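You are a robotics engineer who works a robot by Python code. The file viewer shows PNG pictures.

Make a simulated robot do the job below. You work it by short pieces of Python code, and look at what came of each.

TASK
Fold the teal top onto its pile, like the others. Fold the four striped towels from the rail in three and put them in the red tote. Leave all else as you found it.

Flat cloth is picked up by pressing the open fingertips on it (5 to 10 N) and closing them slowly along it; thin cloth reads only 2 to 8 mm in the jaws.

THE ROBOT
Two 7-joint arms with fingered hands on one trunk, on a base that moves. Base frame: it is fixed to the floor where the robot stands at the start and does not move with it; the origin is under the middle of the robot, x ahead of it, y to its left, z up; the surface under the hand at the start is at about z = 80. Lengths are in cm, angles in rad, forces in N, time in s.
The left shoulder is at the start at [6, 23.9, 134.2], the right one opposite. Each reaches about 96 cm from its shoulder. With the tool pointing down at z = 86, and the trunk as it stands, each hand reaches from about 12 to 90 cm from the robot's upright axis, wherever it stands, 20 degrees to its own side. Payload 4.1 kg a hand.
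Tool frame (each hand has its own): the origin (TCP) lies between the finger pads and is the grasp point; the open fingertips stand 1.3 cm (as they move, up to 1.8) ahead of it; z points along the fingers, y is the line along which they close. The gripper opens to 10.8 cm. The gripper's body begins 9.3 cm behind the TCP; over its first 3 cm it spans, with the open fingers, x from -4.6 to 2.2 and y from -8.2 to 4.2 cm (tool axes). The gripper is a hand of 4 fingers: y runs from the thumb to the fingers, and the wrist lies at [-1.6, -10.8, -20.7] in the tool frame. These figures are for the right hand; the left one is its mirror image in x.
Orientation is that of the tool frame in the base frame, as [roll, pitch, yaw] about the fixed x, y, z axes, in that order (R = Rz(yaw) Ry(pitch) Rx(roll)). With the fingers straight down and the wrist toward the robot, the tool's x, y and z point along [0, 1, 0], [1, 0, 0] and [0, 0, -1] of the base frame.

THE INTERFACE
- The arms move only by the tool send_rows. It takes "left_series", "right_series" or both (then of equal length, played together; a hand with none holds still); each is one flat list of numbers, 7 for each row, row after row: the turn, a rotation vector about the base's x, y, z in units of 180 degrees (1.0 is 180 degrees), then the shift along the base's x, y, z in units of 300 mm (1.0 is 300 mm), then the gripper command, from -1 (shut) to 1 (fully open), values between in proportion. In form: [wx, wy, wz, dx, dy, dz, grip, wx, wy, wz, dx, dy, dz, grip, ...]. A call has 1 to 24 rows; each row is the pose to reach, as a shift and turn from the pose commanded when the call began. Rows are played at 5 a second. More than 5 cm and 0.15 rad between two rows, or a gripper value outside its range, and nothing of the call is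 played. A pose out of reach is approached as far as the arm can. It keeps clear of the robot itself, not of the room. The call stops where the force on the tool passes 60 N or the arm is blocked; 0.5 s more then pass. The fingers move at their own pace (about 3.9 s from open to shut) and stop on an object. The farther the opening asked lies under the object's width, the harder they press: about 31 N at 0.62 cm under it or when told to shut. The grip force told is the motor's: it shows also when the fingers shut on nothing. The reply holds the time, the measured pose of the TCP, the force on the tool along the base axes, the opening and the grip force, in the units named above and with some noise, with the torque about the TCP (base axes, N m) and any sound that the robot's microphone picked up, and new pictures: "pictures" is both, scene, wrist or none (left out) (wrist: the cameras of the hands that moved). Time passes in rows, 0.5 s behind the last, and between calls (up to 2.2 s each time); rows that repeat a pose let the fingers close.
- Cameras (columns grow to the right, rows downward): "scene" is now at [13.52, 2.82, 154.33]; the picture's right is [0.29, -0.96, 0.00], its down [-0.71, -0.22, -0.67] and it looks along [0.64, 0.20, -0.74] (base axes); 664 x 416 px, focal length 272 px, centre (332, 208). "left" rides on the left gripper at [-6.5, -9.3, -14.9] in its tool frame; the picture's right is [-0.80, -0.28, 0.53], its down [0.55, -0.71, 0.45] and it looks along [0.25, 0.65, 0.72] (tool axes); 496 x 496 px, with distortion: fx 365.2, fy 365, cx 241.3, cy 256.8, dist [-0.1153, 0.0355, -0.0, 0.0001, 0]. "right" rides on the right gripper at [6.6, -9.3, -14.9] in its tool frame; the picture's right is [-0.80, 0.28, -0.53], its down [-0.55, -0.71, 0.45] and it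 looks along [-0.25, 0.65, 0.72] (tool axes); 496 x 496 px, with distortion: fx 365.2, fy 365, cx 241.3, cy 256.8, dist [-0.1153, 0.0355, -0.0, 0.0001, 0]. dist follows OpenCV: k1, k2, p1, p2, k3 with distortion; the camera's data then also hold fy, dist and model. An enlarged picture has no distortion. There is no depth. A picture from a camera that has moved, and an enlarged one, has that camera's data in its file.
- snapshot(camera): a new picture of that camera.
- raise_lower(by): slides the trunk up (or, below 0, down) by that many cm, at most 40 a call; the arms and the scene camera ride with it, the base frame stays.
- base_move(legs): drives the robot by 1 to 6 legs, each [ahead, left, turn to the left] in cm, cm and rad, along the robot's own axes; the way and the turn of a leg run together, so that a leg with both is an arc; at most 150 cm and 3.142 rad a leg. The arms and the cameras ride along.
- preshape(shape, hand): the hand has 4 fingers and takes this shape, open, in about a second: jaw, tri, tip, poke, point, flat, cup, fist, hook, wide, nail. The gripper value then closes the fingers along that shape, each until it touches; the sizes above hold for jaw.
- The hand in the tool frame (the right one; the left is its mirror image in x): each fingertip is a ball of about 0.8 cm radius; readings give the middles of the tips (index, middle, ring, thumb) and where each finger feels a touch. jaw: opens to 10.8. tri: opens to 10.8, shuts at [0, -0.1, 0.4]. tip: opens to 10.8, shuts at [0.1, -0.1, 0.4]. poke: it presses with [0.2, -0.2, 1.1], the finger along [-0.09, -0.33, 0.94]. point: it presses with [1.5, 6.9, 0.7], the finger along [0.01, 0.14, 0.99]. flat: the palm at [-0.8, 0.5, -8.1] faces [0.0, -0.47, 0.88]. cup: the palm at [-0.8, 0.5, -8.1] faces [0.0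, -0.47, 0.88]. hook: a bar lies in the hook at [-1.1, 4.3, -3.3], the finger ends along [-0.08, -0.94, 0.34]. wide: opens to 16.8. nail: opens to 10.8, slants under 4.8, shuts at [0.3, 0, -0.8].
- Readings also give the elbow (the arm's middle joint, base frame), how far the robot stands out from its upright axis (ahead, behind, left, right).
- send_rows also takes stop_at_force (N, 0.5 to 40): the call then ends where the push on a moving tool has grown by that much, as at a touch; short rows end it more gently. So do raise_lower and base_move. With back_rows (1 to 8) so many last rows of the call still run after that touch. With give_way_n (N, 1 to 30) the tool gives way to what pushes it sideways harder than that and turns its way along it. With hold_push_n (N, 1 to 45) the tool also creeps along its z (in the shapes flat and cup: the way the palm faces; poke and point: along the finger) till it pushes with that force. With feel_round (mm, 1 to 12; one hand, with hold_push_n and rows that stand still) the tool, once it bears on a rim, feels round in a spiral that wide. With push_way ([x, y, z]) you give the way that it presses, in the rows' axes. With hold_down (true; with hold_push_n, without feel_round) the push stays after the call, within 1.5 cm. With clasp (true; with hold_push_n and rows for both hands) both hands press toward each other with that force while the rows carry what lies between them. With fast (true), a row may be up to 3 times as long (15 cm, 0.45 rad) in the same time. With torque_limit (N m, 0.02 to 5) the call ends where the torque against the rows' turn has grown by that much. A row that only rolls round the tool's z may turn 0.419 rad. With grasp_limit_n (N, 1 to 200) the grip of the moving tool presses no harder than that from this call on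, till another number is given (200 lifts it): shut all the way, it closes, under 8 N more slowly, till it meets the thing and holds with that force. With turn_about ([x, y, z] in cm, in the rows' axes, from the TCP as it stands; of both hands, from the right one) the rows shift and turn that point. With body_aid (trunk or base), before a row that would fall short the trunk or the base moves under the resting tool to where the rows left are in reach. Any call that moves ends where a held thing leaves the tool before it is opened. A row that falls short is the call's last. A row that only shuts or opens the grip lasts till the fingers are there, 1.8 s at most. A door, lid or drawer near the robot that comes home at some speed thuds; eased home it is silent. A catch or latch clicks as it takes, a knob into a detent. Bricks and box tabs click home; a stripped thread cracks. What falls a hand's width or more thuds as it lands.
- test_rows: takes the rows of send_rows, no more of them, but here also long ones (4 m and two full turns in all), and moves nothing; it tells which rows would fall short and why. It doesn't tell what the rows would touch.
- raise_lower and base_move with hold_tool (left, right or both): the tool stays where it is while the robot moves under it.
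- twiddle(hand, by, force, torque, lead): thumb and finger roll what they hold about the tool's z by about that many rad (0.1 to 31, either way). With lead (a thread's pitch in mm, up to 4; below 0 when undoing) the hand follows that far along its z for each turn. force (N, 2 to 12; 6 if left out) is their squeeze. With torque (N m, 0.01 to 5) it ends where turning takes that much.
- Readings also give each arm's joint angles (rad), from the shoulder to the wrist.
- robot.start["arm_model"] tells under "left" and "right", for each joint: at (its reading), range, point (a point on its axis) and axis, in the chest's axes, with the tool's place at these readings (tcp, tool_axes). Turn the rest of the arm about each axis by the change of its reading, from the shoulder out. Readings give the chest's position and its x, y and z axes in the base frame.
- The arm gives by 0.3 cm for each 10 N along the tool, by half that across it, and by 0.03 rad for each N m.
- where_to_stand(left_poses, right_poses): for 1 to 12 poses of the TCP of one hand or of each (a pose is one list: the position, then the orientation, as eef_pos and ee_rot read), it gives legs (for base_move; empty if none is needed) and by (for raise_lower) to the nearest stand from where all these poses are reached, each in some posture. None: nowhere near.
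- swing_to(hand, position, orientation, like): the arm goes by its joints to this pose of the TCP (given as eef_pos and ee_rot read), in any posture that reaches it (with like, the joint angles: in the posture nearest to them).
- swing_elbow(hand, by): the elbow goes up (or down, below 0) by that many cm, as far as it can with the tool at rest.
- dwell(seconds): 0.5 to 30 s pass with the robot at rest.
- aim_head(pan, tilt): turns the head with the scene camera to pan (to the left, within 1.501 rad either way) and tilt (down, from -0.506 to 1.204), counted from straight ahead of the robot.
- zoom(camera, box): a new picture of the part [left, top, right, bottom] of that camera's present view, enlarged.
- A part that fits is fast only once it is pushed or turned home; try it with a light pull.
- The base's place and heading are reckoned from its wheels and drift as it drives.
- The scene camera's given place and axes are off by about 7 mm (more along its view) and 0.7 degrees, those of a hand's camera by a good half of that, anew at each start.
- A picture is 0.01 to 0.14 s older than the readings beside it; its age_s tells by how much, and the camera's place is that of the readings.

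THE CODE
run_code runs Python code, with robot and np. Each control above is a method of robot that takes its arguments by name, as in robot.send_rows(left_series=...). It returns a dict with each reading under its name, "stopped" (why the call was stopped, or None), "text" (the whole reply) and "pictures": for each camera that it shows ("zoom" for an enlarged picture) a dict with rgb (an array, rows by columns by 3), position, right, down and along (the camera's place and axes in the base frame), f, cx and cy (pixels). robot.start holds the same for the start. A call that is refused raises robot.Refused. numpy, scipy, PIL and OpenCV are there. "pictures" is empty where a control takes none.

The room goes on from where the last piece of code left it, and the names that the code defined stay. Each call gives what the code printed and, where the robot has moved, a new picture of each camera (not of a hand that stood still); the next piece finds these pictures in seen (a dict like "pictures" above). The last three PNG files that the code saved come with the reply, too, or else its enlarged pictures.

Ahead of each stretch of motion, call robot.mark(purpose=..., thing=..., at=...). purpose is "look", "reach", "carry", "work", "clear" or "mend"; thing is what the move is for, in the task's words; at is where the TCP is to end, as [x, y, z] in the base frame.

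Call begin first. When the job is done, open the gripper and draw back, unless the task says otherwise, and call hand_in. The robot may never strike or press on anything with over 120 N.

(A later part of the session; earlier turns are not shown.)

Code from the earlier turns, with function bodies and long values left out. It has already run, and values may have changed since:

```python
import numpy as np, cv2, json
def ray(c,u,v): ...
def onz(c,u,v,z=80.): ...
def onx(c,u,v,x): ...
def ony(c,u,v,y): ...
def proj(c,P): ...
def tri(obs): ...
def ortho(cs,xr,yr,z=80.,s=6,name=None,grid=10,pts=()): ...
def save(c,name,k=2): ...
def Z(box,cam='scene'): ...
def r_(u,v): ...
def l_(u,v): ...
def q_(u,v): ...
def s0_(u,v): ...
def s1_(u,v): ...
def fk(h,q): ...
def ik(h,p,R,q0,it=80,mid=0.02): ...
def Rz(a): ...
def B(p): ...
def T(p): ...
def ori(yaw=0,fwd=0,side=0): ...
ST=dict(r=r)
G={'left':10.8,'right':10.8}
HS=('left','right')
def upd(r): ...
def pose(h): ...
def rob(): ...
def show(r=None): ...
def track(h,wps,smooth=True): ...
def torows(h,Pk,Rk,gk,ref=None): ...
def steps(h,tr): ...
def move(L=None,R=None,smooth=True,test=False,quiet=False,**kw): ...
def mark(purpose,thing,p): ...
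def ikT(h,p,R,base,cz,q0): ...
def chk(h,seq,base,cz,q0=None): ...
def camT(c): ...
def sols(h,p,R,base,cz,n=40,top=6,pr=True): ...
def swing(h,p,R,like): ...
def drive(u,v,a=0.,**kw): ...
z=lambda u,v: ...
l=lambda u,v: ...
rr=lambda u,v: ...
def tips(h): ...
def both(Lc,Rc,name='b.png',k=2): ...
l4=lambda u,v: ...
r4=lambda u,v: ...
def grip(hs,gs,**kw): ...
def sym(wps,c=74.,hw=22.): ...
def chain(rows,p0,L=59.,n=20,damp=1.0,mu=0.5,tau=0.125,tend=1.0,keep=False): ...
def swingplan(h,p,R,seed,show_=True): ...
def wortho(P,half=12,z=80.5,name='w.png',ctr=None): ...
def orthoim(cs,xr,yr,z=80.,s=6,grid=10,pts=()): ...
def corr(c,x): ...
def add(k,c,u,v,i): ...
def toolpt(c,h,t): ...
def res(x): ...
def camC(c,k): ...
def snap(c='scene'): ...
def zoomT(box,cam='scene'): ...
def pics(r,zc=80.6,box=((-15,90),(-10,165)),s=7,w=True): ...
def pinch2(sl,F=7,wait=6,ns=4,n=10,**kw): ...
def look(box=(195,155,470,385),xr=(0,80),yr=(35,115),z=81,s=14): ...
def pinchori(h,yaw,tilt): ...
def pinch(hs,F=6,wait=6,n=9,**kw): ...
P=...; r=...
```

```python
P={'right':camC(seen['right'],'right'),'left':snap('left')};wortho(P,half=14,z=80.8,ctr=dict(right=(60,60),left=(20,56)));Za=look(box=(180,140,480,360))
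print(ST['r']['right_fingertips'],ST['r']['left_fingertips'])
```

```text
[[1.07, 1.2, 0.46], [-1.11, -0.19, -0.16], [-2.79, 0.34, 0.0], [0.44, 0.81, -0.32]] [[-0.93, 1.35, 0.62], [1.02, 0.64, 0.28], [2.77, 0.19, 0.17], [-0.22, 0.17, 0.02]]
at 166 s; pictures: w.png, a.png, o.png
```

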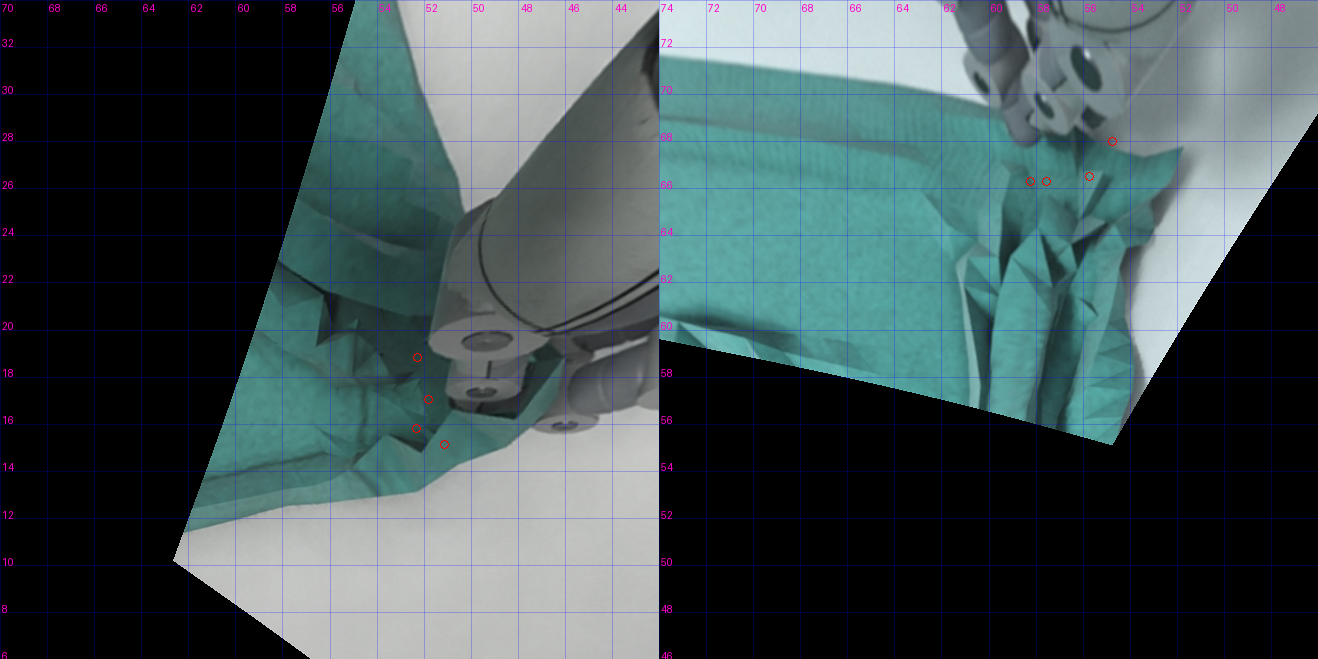

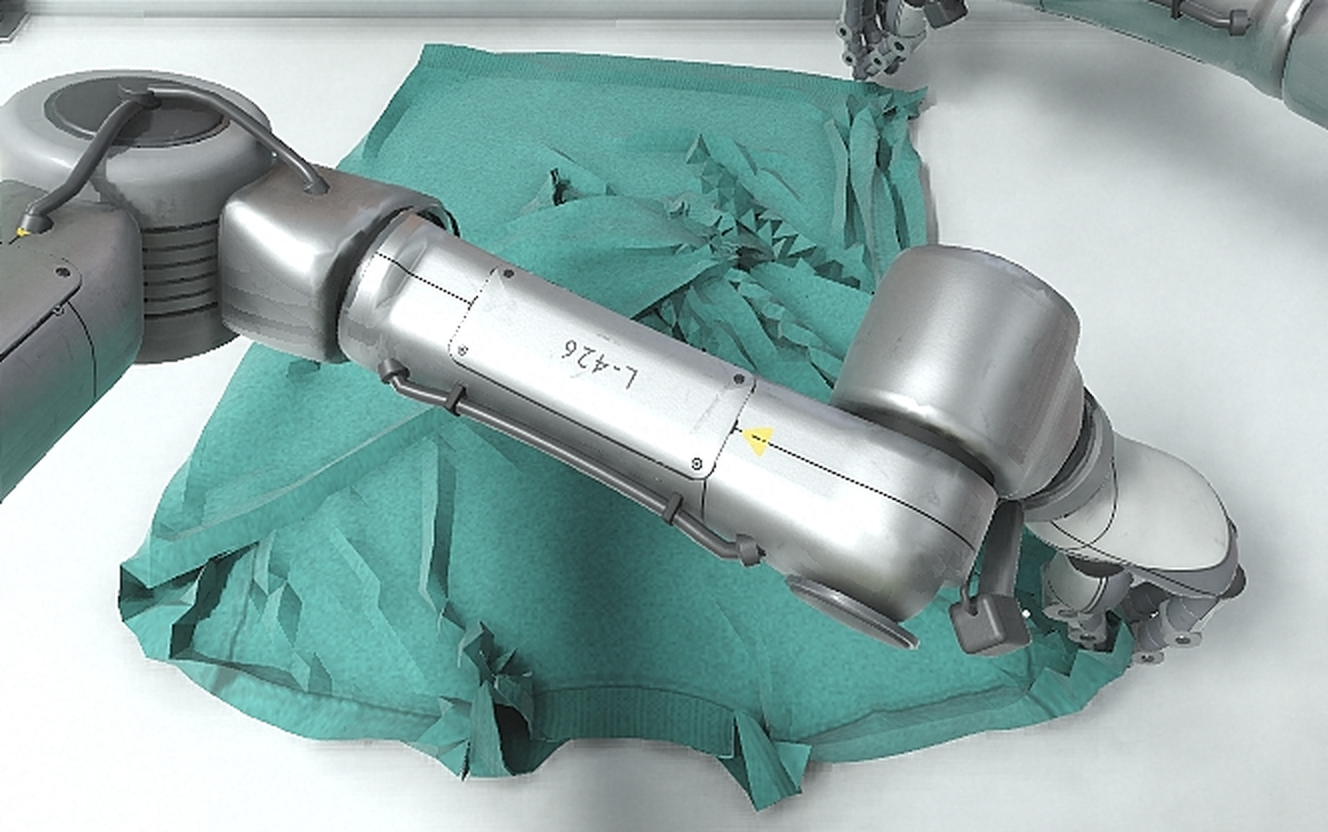

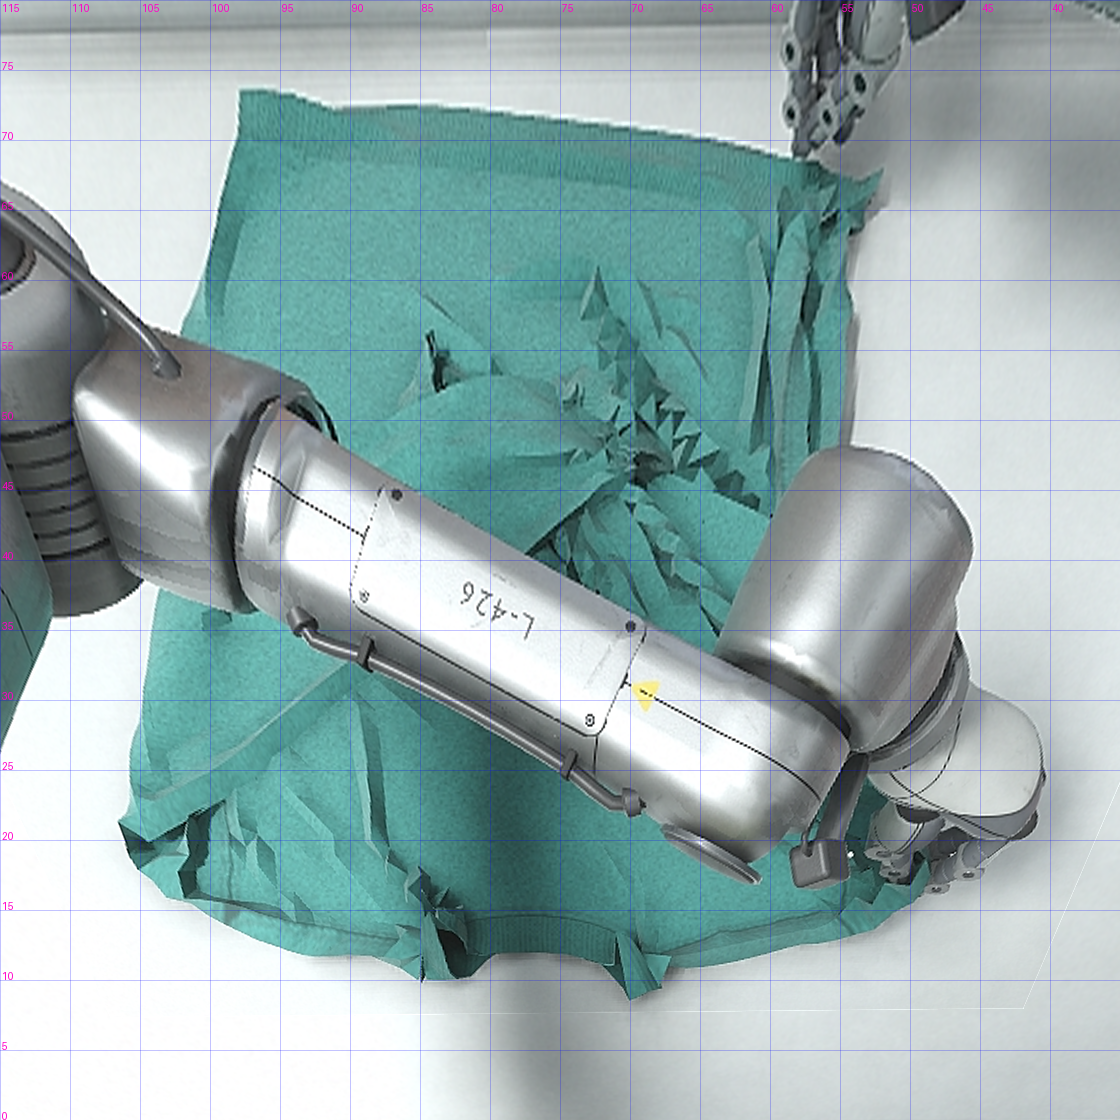

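```python
mark('mend','teal top right side',(64.6,56.5,81.3))
r=move(L=[(8,(20,52.8,84.5),None,None)],R=[(7,(64.6,56.5,84),ori(5),5.6),(1,(64.6,56.5,82.9),None,None)],quiet=True)
r=pinch(['right'],F=7,wait=7,n=11)
print(ST['r']['right_fingertips'])
if not r['stopped']:
    r=move(R=[(4,(64.6,57,85),ori(15,2,-4),None)],pictures='both');P=pics(r,box=None);save(P['right'],'a.png');print(ST['r']['right_fingertips'])
```

```text
t 175.9 stopped: None | robot [-21.547  74.698   0.   ] chest z 116.84
  left [20.  52.8 84.5] z [ 0.   -0.01 -1.  ] y [ 0.   -1.    0.01] F [2.1, 2.5, -1.6] w 0.02 gf 30.8 elb [ 24.  98. 108.] q [1.3, 0.3, -1.49, 1.98, 0.94, -0.87, 0.49]
  right [64.6 56.5 81.2] z [ 0.01  0.   -1.  ] y [1.   0.09 0.01] F [1.7, -1.9, 7.5] w 0.32 gf 30.7 elb [ 23.  40. 110.] q [1.25, 0.6, -1.46, 1.06, 0.98, -0.75, 0.93]
  > left_mean force: [0.41, 1.39, -1.21]
  > right_mean force: [0.86, -0.85, 5.61]
  > right joints allow a turn about the tool's z of: [0.873, -0.349]
[[1.24, 0.89, 0.29], [-0.93, 0.92, 0.29], [-2.67, 0.58, -0.01], [0.28, 0.06, 0.05]]
rows 4 err {'right': 0.4}
t 177.4 stopped: None | robot [-21.547  74.698   0.   ] chest z 116.84
  left [20.  52.8 84.5] z [ 0.   -0.01 -1.  ] y [ 0.   -1.    0.01] F [0.3, 2.0, -1.4] w 0.02 gf 31.2 elb [ 24.  98. 108.] q [1.3, 0.3, -1.49, 1.98, 0.94, -0.87, 0.49]
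  right [64.5 57.  84.6] z [ 0.04 -0.06 -1.  ] y [0.96 0.26 0.03] F [1.4, -1.3, -0.5] w 0.31 gf 31.6 elb [ 23.  38. 112.] q [1.3, 0.65, -1.46, 1.15, 1.02, -0.74, 0.76]
  > right joints allow a turn about the tool's z of: [1.222, -0.349]
[[0.6, 1.32, 0.46], [-1.01, 0.85, 0.31], [-2.66, 0.48, -0.07], [0.37, 0.06, -0.04]]
at 177 s; pictures: scene, right, left, a.png
```

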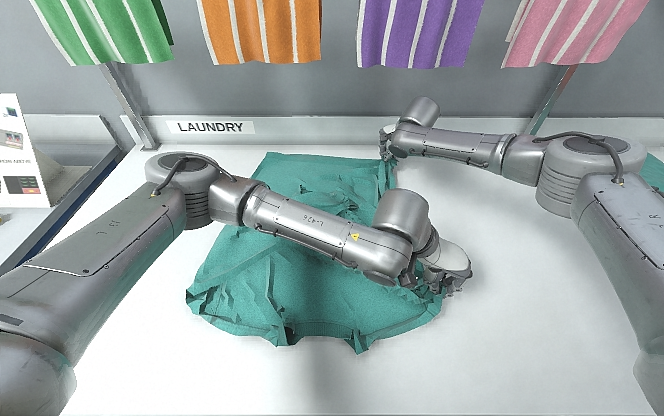

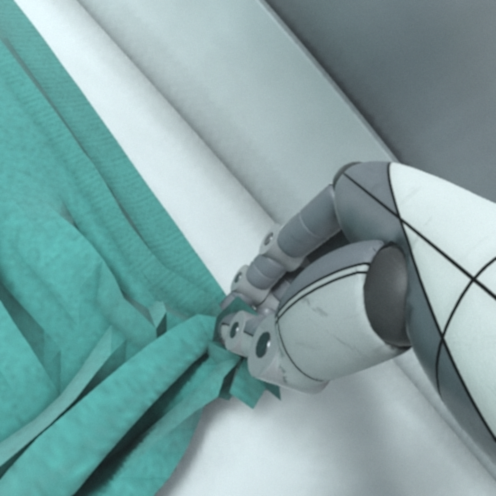

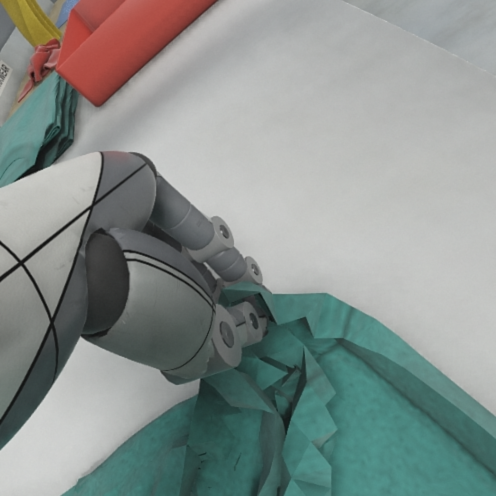

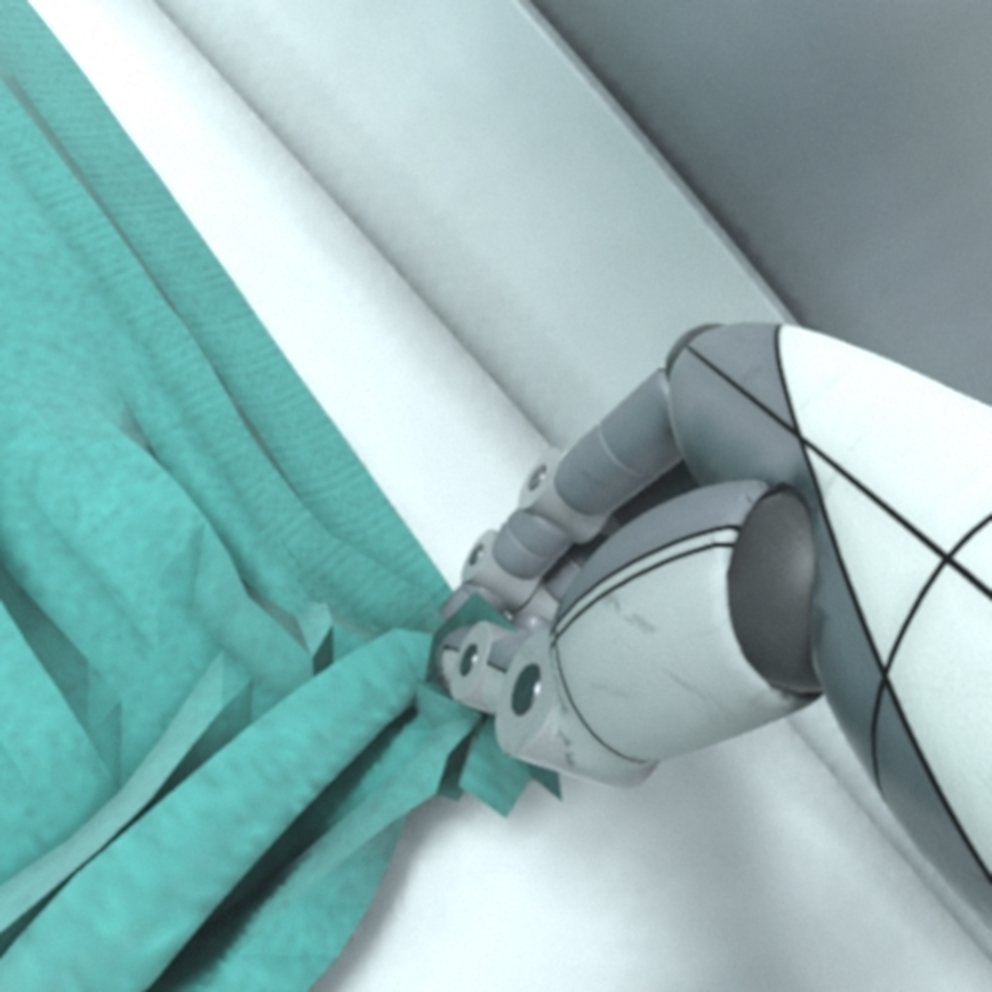

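```python
mark('work','teal top right side',(64.5,70,83.6))
kw=dict(L=[(3,(19.4,56.5,89.5),None,None),(3,(19.3,63.5,91.3),ori(-92),None),(3,(19.3,69.5,88.8),ori(-94),None),(3,(19.3,73.3,84.3),ori(-95,0),None)],
        R=[(3,(64.5,59.5,87.5),ori(24,2,-8),None),(3,(64.5,63,88.8),ori(34,2,-14),None),(3,(64.5,67.2,87.2),ori(44,0,-20),None),(3,(64.5,70,83.8),ori(50,0,-24),None)])
r=move(**kw,test=True)
if 'every row' in r['text']:
    r=move(**kw,pictures='both');P=pics(r,box=None);Za=look(box=(180,140,480,360))
```

```text
N 12 every row is in reach
left fingertips at the last pose, as now bent (base frame): [[38.7, 73.4, 83.7], [40.6, 74.1, 84.0], [42.3, 74.5, 84.2], [39.3, 74.6, 84.3]]
right fingertips at the last pose, as now bent (base frame): [[85.5, 76.3, 83.0], [86.3, 75.1, 83.8], [87.3, 74.0, 84.8], [84.8, 75.3, 83.6]]
rows 12 err {'left': 0.17, 'right': 0.16}
t 181.1 stopped: None | robot [-21.547  74.698   0.   ] chest z 116.74
  left [19.3 73.5 84.3] z [-0.  0. -1.] y [-0.09 -1.   -0.  ] F [0.0, 1.9, 0.2] w 0.02 gf 30.5 elb [ 20. 118. 111.] q [1.19, 0.84, -1.52, 2.37, 1.05, -0.77, 0.2]
  right [64.6 70.  83.7] z [ 0.31 -0.26 -0.92] y [0.64 0.77 0.  ] F [-0.2, -1.4, 0.2] w 0.19 gf 30.8 elb [ 25.  46. 112.] q [1.38, 0.45, -1.6, 1.08, 0.98, -0.6, 0.31]
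  > left joints allow a turn about the tool's z of: [3.665, -1.571]
  > right joints allow a turn about the tool's z of: [1.571, -0.175]
at 181 s; pictures: scene, right, left, b.png, a.png, o.png
```

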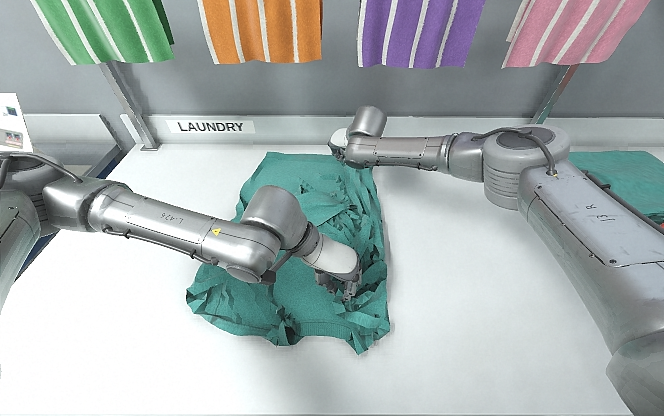

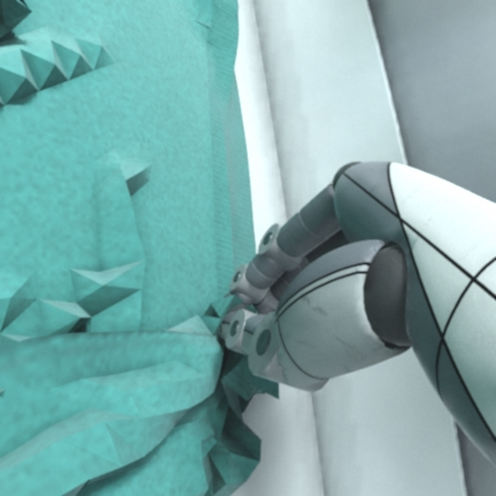

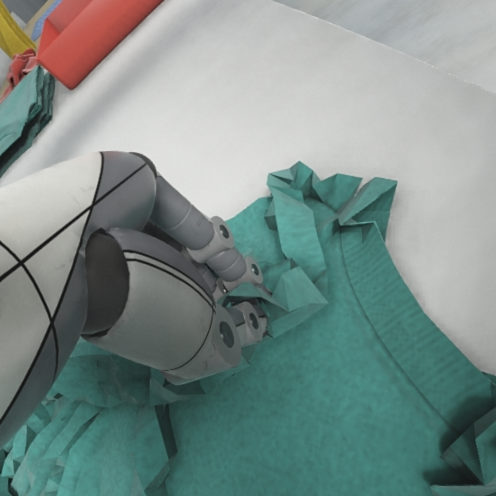

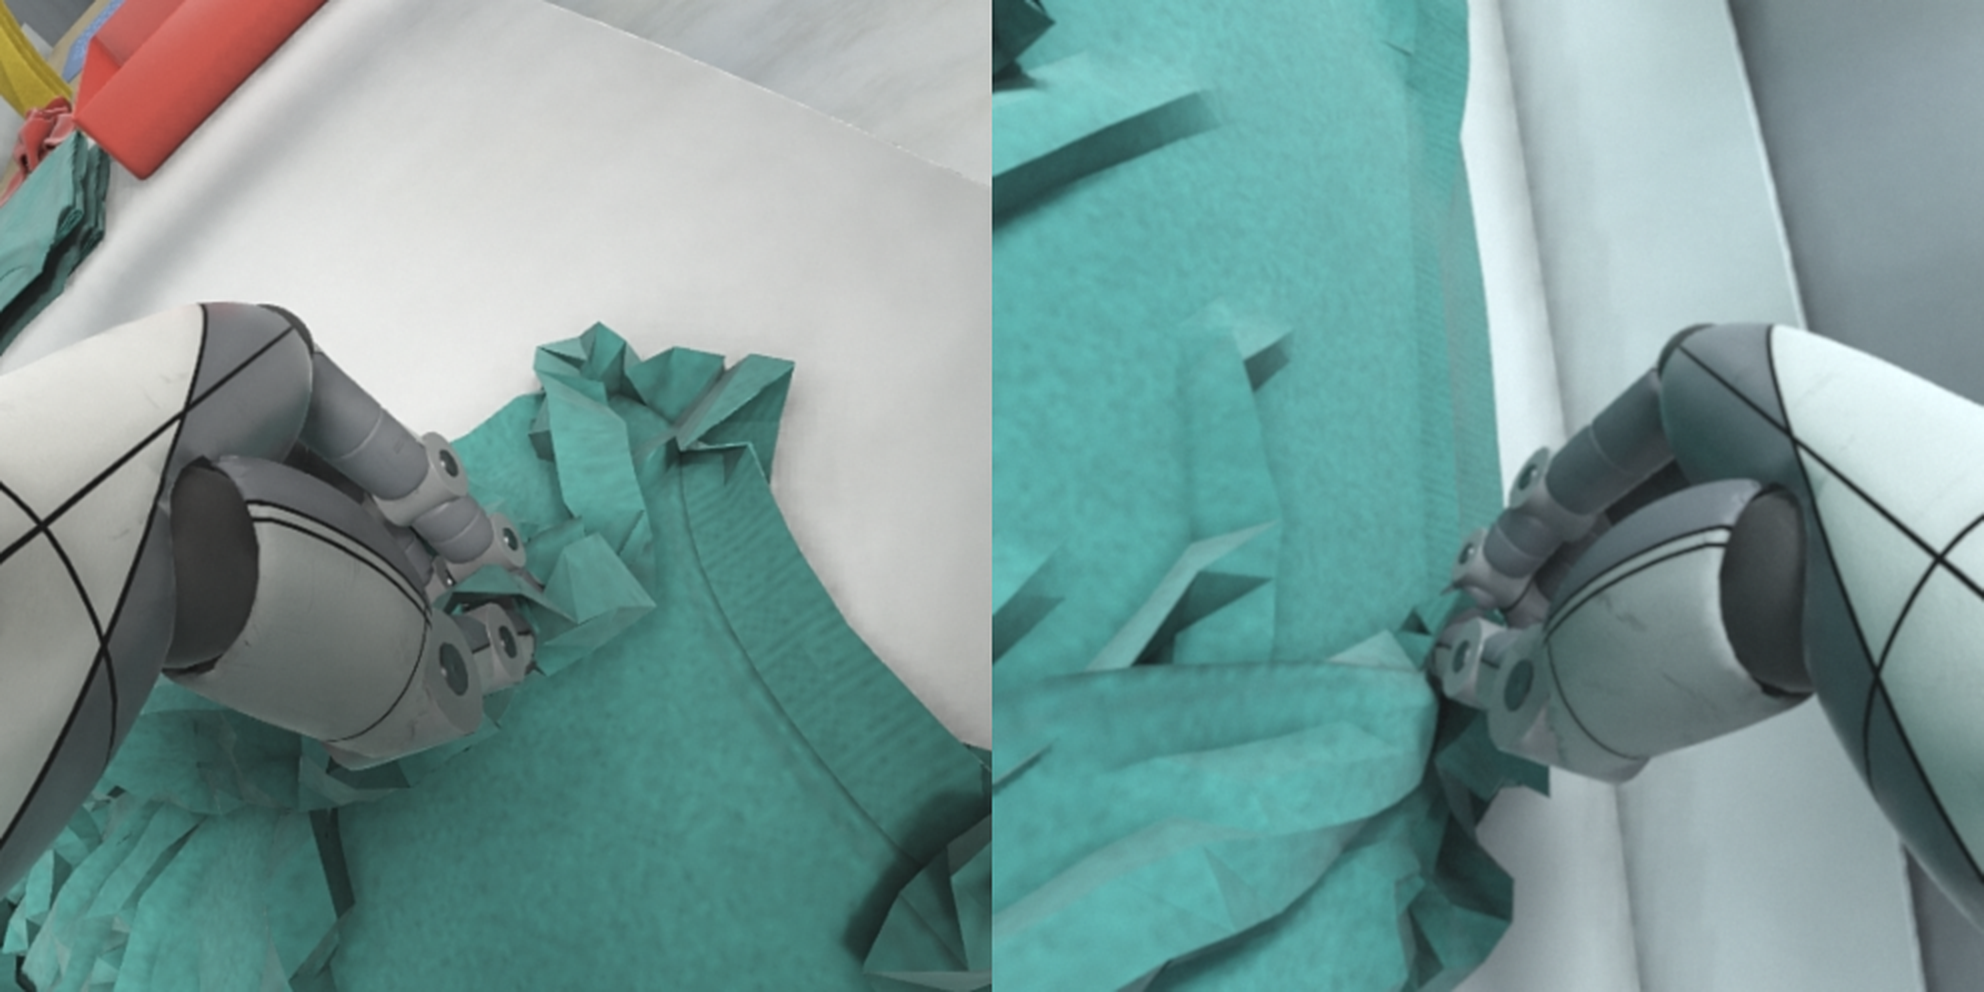

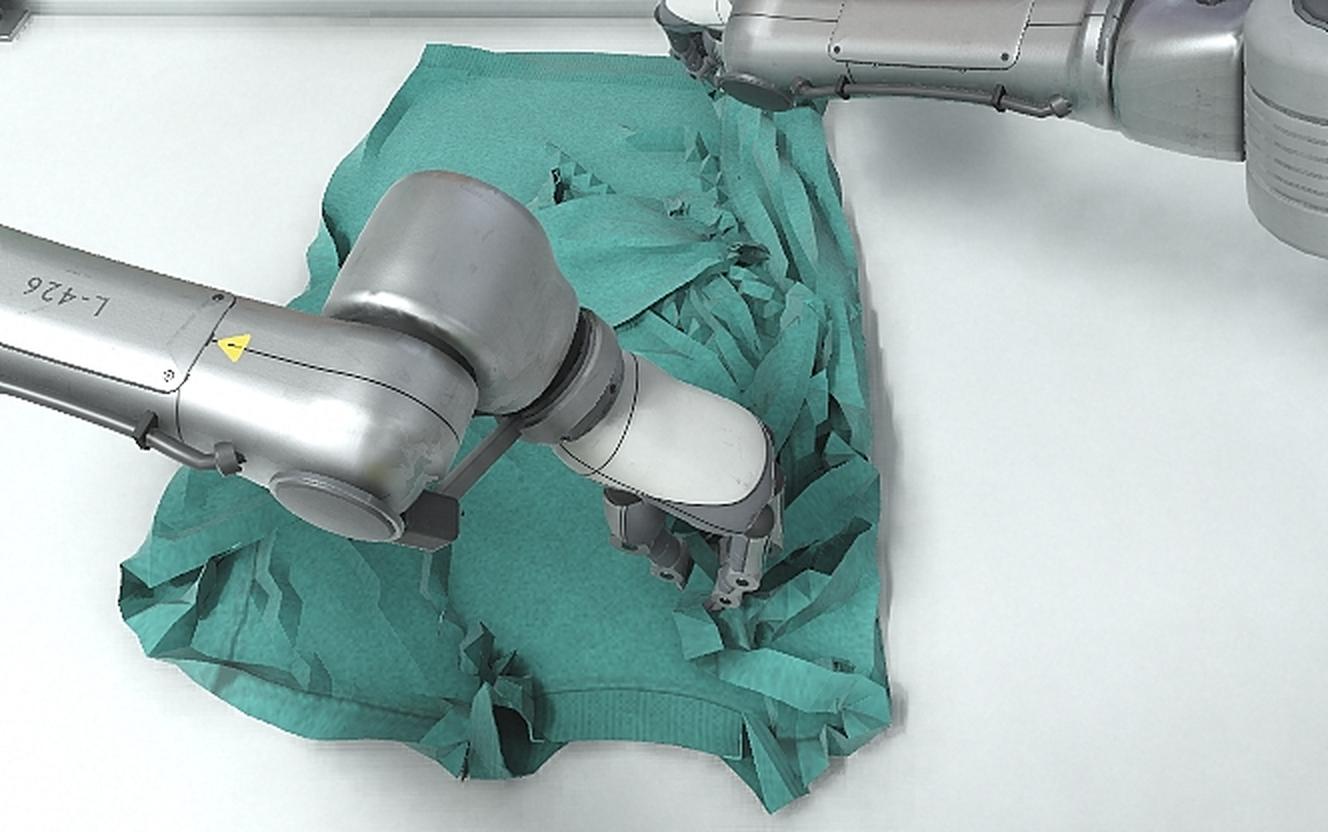

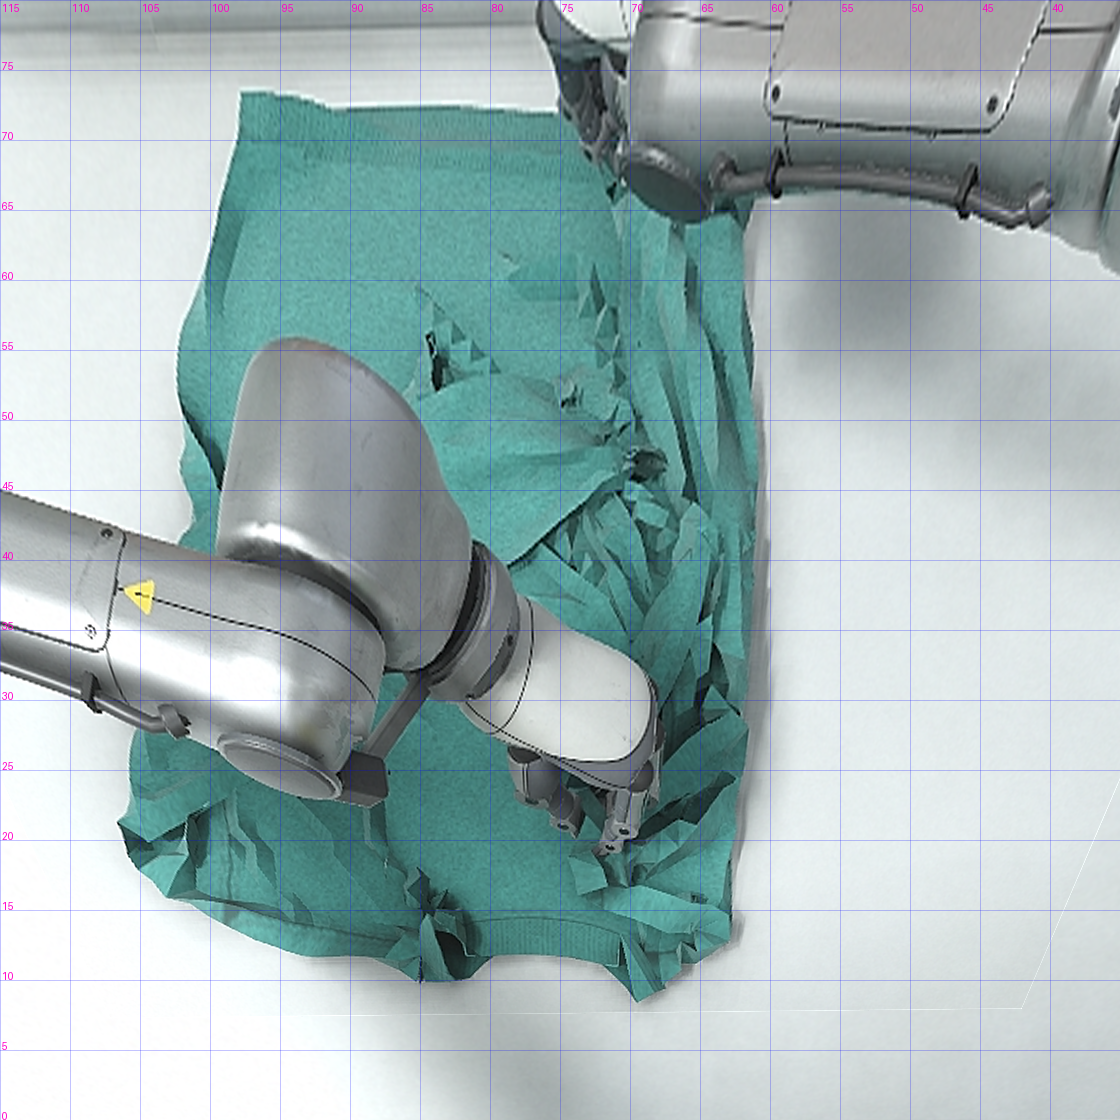

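```python
mark('work','teal top right side',(65,71.7,83.6))
r=move(L=[(3,(17.8,75,85.8),None,None),(2,(17.3,76,83.6),None,None)],R=[(3,(65,71,85.3),None,None),(2,(65,72,83.6),None,None)],pictures='both')
P=pics(r,box=None);Za=look(box=(180,140,480,360))
```

```text
rows 5 err {'left': 0.08, 'right': 0.06}
t 182.8 stopped: None | robot [-21.547  74.698   0.   ] chest z 116.74
  left [17.4 76.  83.7] z [-0.  0. -1.] y [-0.08 -1.   -0.  ] F [2.4, -0.3, -1.5] w 0.02 gf 30.9 elb [ 18. 120. 110.] q [1.14, 0.9, -1.53, 2.43, 0.99, -0.78, 0.2]
  right [64.9 72.  83.6] z [ 0.31 -0.26 -0.92] y [0.64 0.77 0.  ] F [-0.7, -1.6, 0.2] w 0.17 gf 31.2 elb [ 25.  48. 112.] q [1.38, 0.4, -1.6, 1.02, 1.0, -0.6, 0.29]
  > left joints allow a turn about the tool's z of: [4.363, -0.524]
  > right joints allow a turn about the tool's z of: [1.396, -0.175]
at 183 s; pictures: scene, right, left, b.png, a.png, o.png
```

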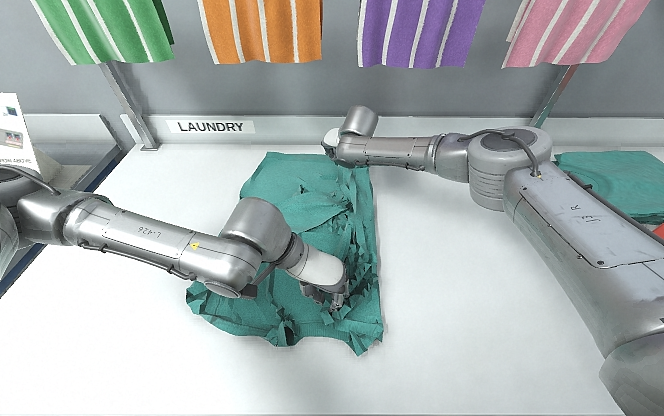

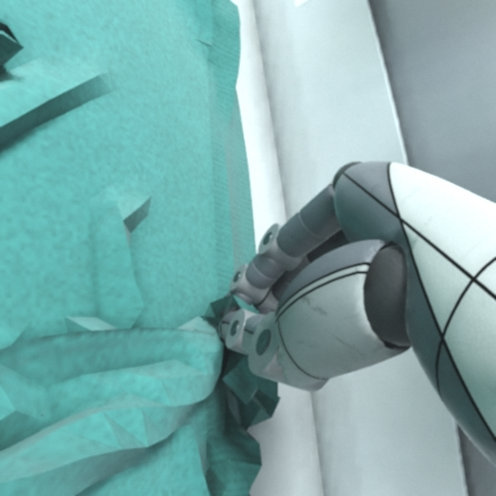

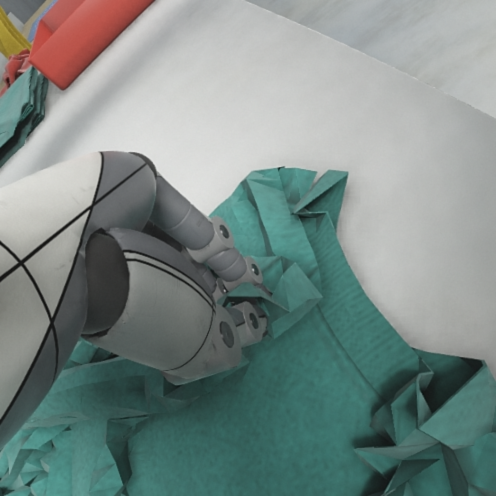

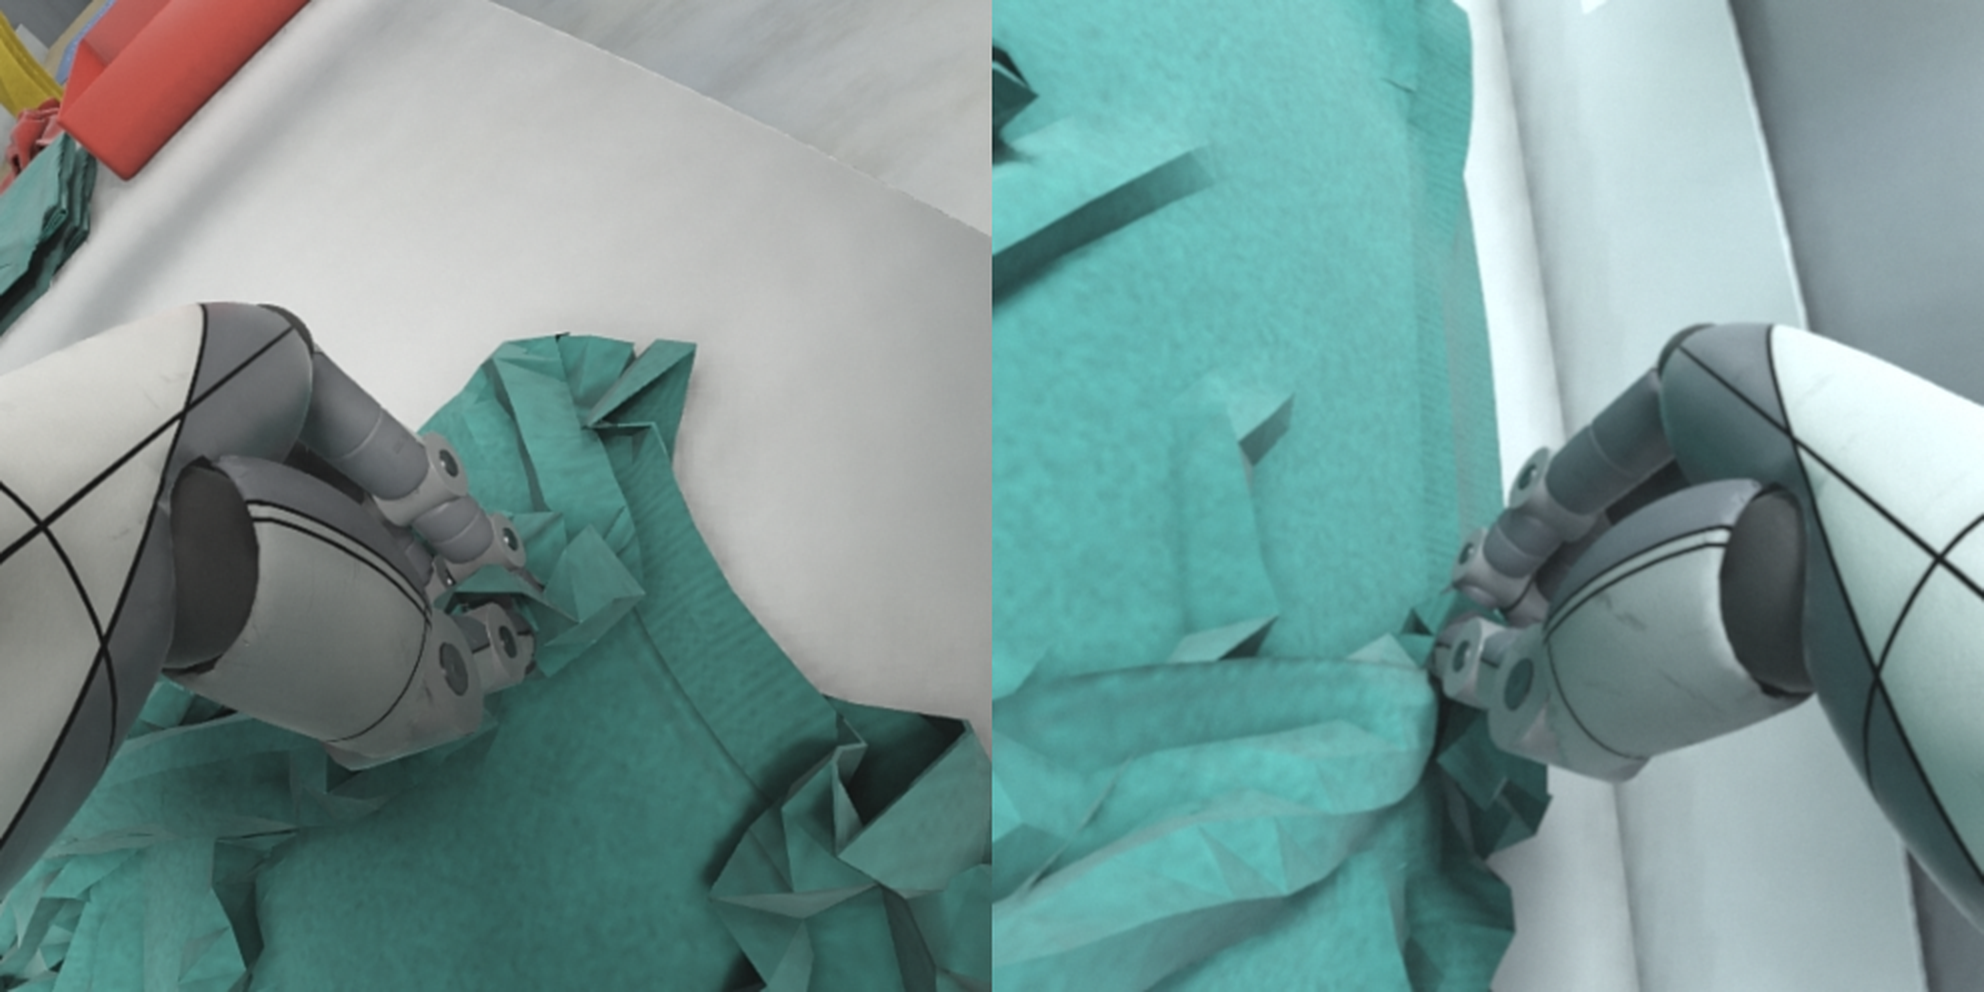

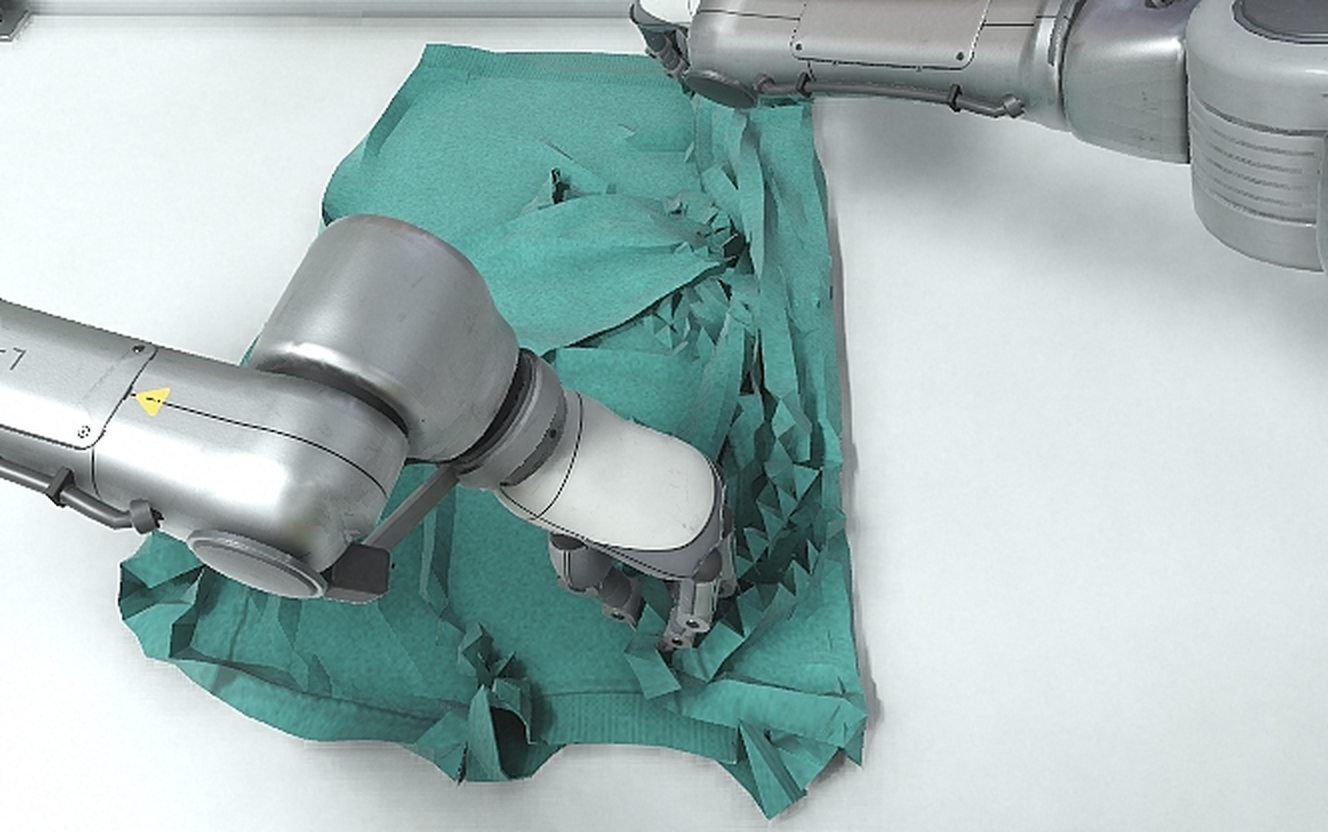

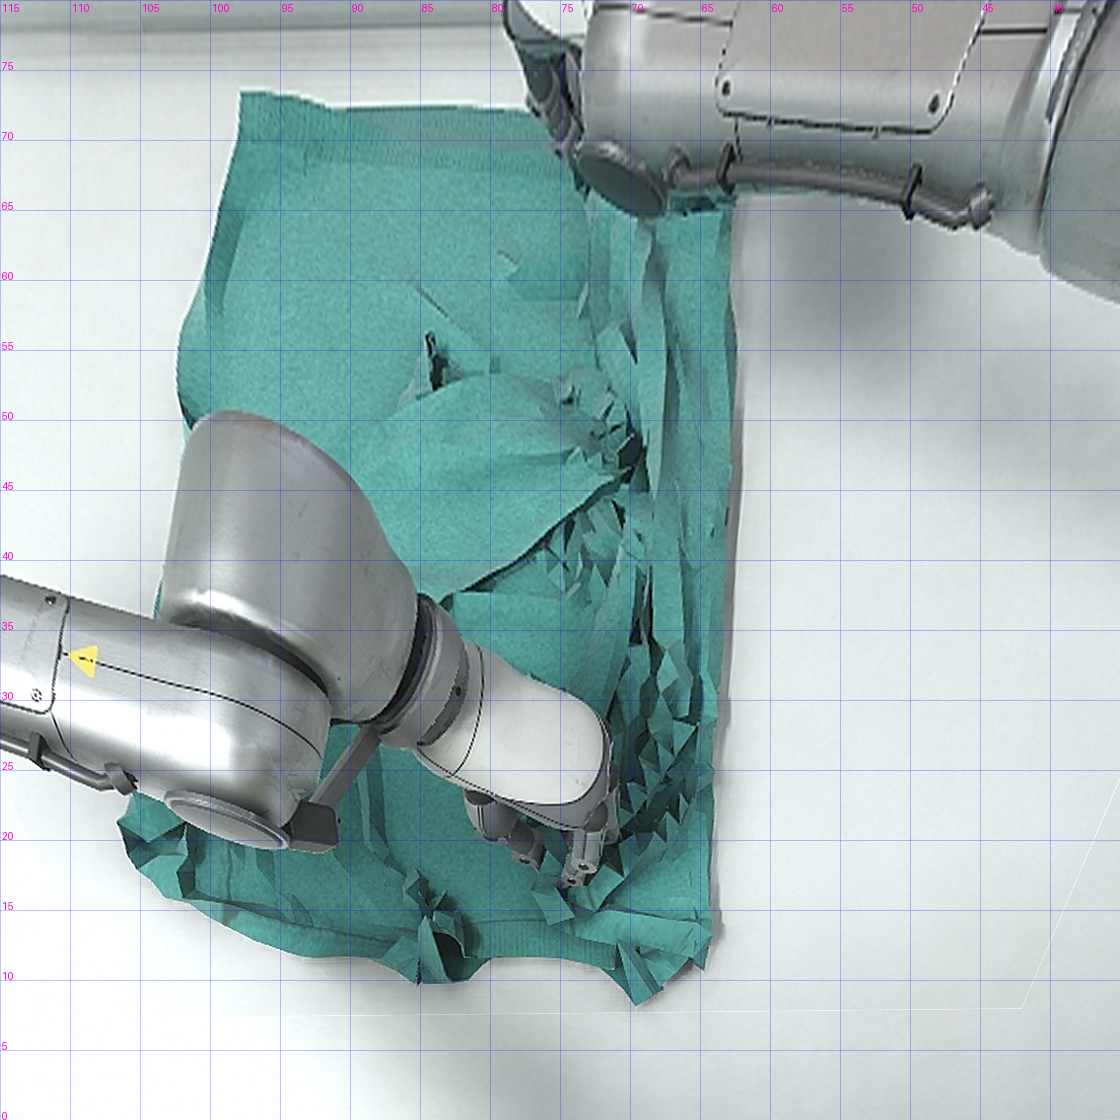

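```python
mark('clear','teal top right side',(55,62,95))
r=move(L=[(4,(17.3,77,83.9),None,3.6),(3,(18,80,88),None,4.8),(8,(32,106,95),ori(-35,3),5.4)],R=[(4,(65.5,72.8,84),None,3.6),(3,(65,73,88.5),ori(45,3,-22),4.8),(8,(42,66,97),ori(50,3,-5),4.8)],quiet=True)
mark('reach','teal top left side',(20.5,103.7,85.5))
kw=dict(L=[(9,(56,100,91),ori(-8,3),5.6),(8,(66.3,97,84.5),ori(-3),5.6)],R=[(7,(26,84,96),ori(75,3),4.8),(7,(21,101,91),ori(90),4.8),(3,(20.5,103.7,85.8),ori(90),4.8)])
r=move(**kw,test=True)
if 'every row' in r['text']:
    r=move(**kw,pictures='both');P=pics(r,box=None,w=False);wortho(P,half=10,z=80.8);Za=look(box=(180,140,480,360))
```

```text
N 17 every row is in reach
left fingertips at the last pose, as now bent (base frame): [[88.0, 101.2, 84.1], [87.9, 103.1, 84.0], [88.0, 104.8, 84.5], [81.0, 102.2, 84.2]]
right fingertips at the last pose, as now bent (base frame): [[37.2, 108.0, 85.4], [39.1, 108.3, 85.4], [40.8, 108.4, 85.8], [38.9, 101.8, 85.5]]
rows 17 err {'left': 0.11, 'right': 0.09}
t 191.7 stopped: None | robot [-21.547  74.698   0.   ] chest z 116.6
  left [66.3 97.  84.4] z [-0.  0. -1.] y [ 1.   -0.05 -0.  ] F [0.8, 2.3, -2.0] w 5.49 gf 0.1 elb [ 24. 110. 116.] q [1.43, 0.66, -1.75, 1.03, 1.27, -0.63, 0.92]
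  right [ 20.5 103.7  85.7] z [-0. -0. -1.] y [-0.  1. -0.] F [0.3, -0.2, -0.2] w 4.52 gf 0.1 elb [ 25.  59. 113.] q [1.5, 0.14, -1.56, 1.77, 1.07, -0.74, 0.55]
  > left joints allow a turn about the tool's z of: [0.175, -0.873]
  > right joints allow a turn about the tool's z of: [1.571, -1.047]
at 192 s; pictures: scene, right, left, w.png, a.png, o.png
```

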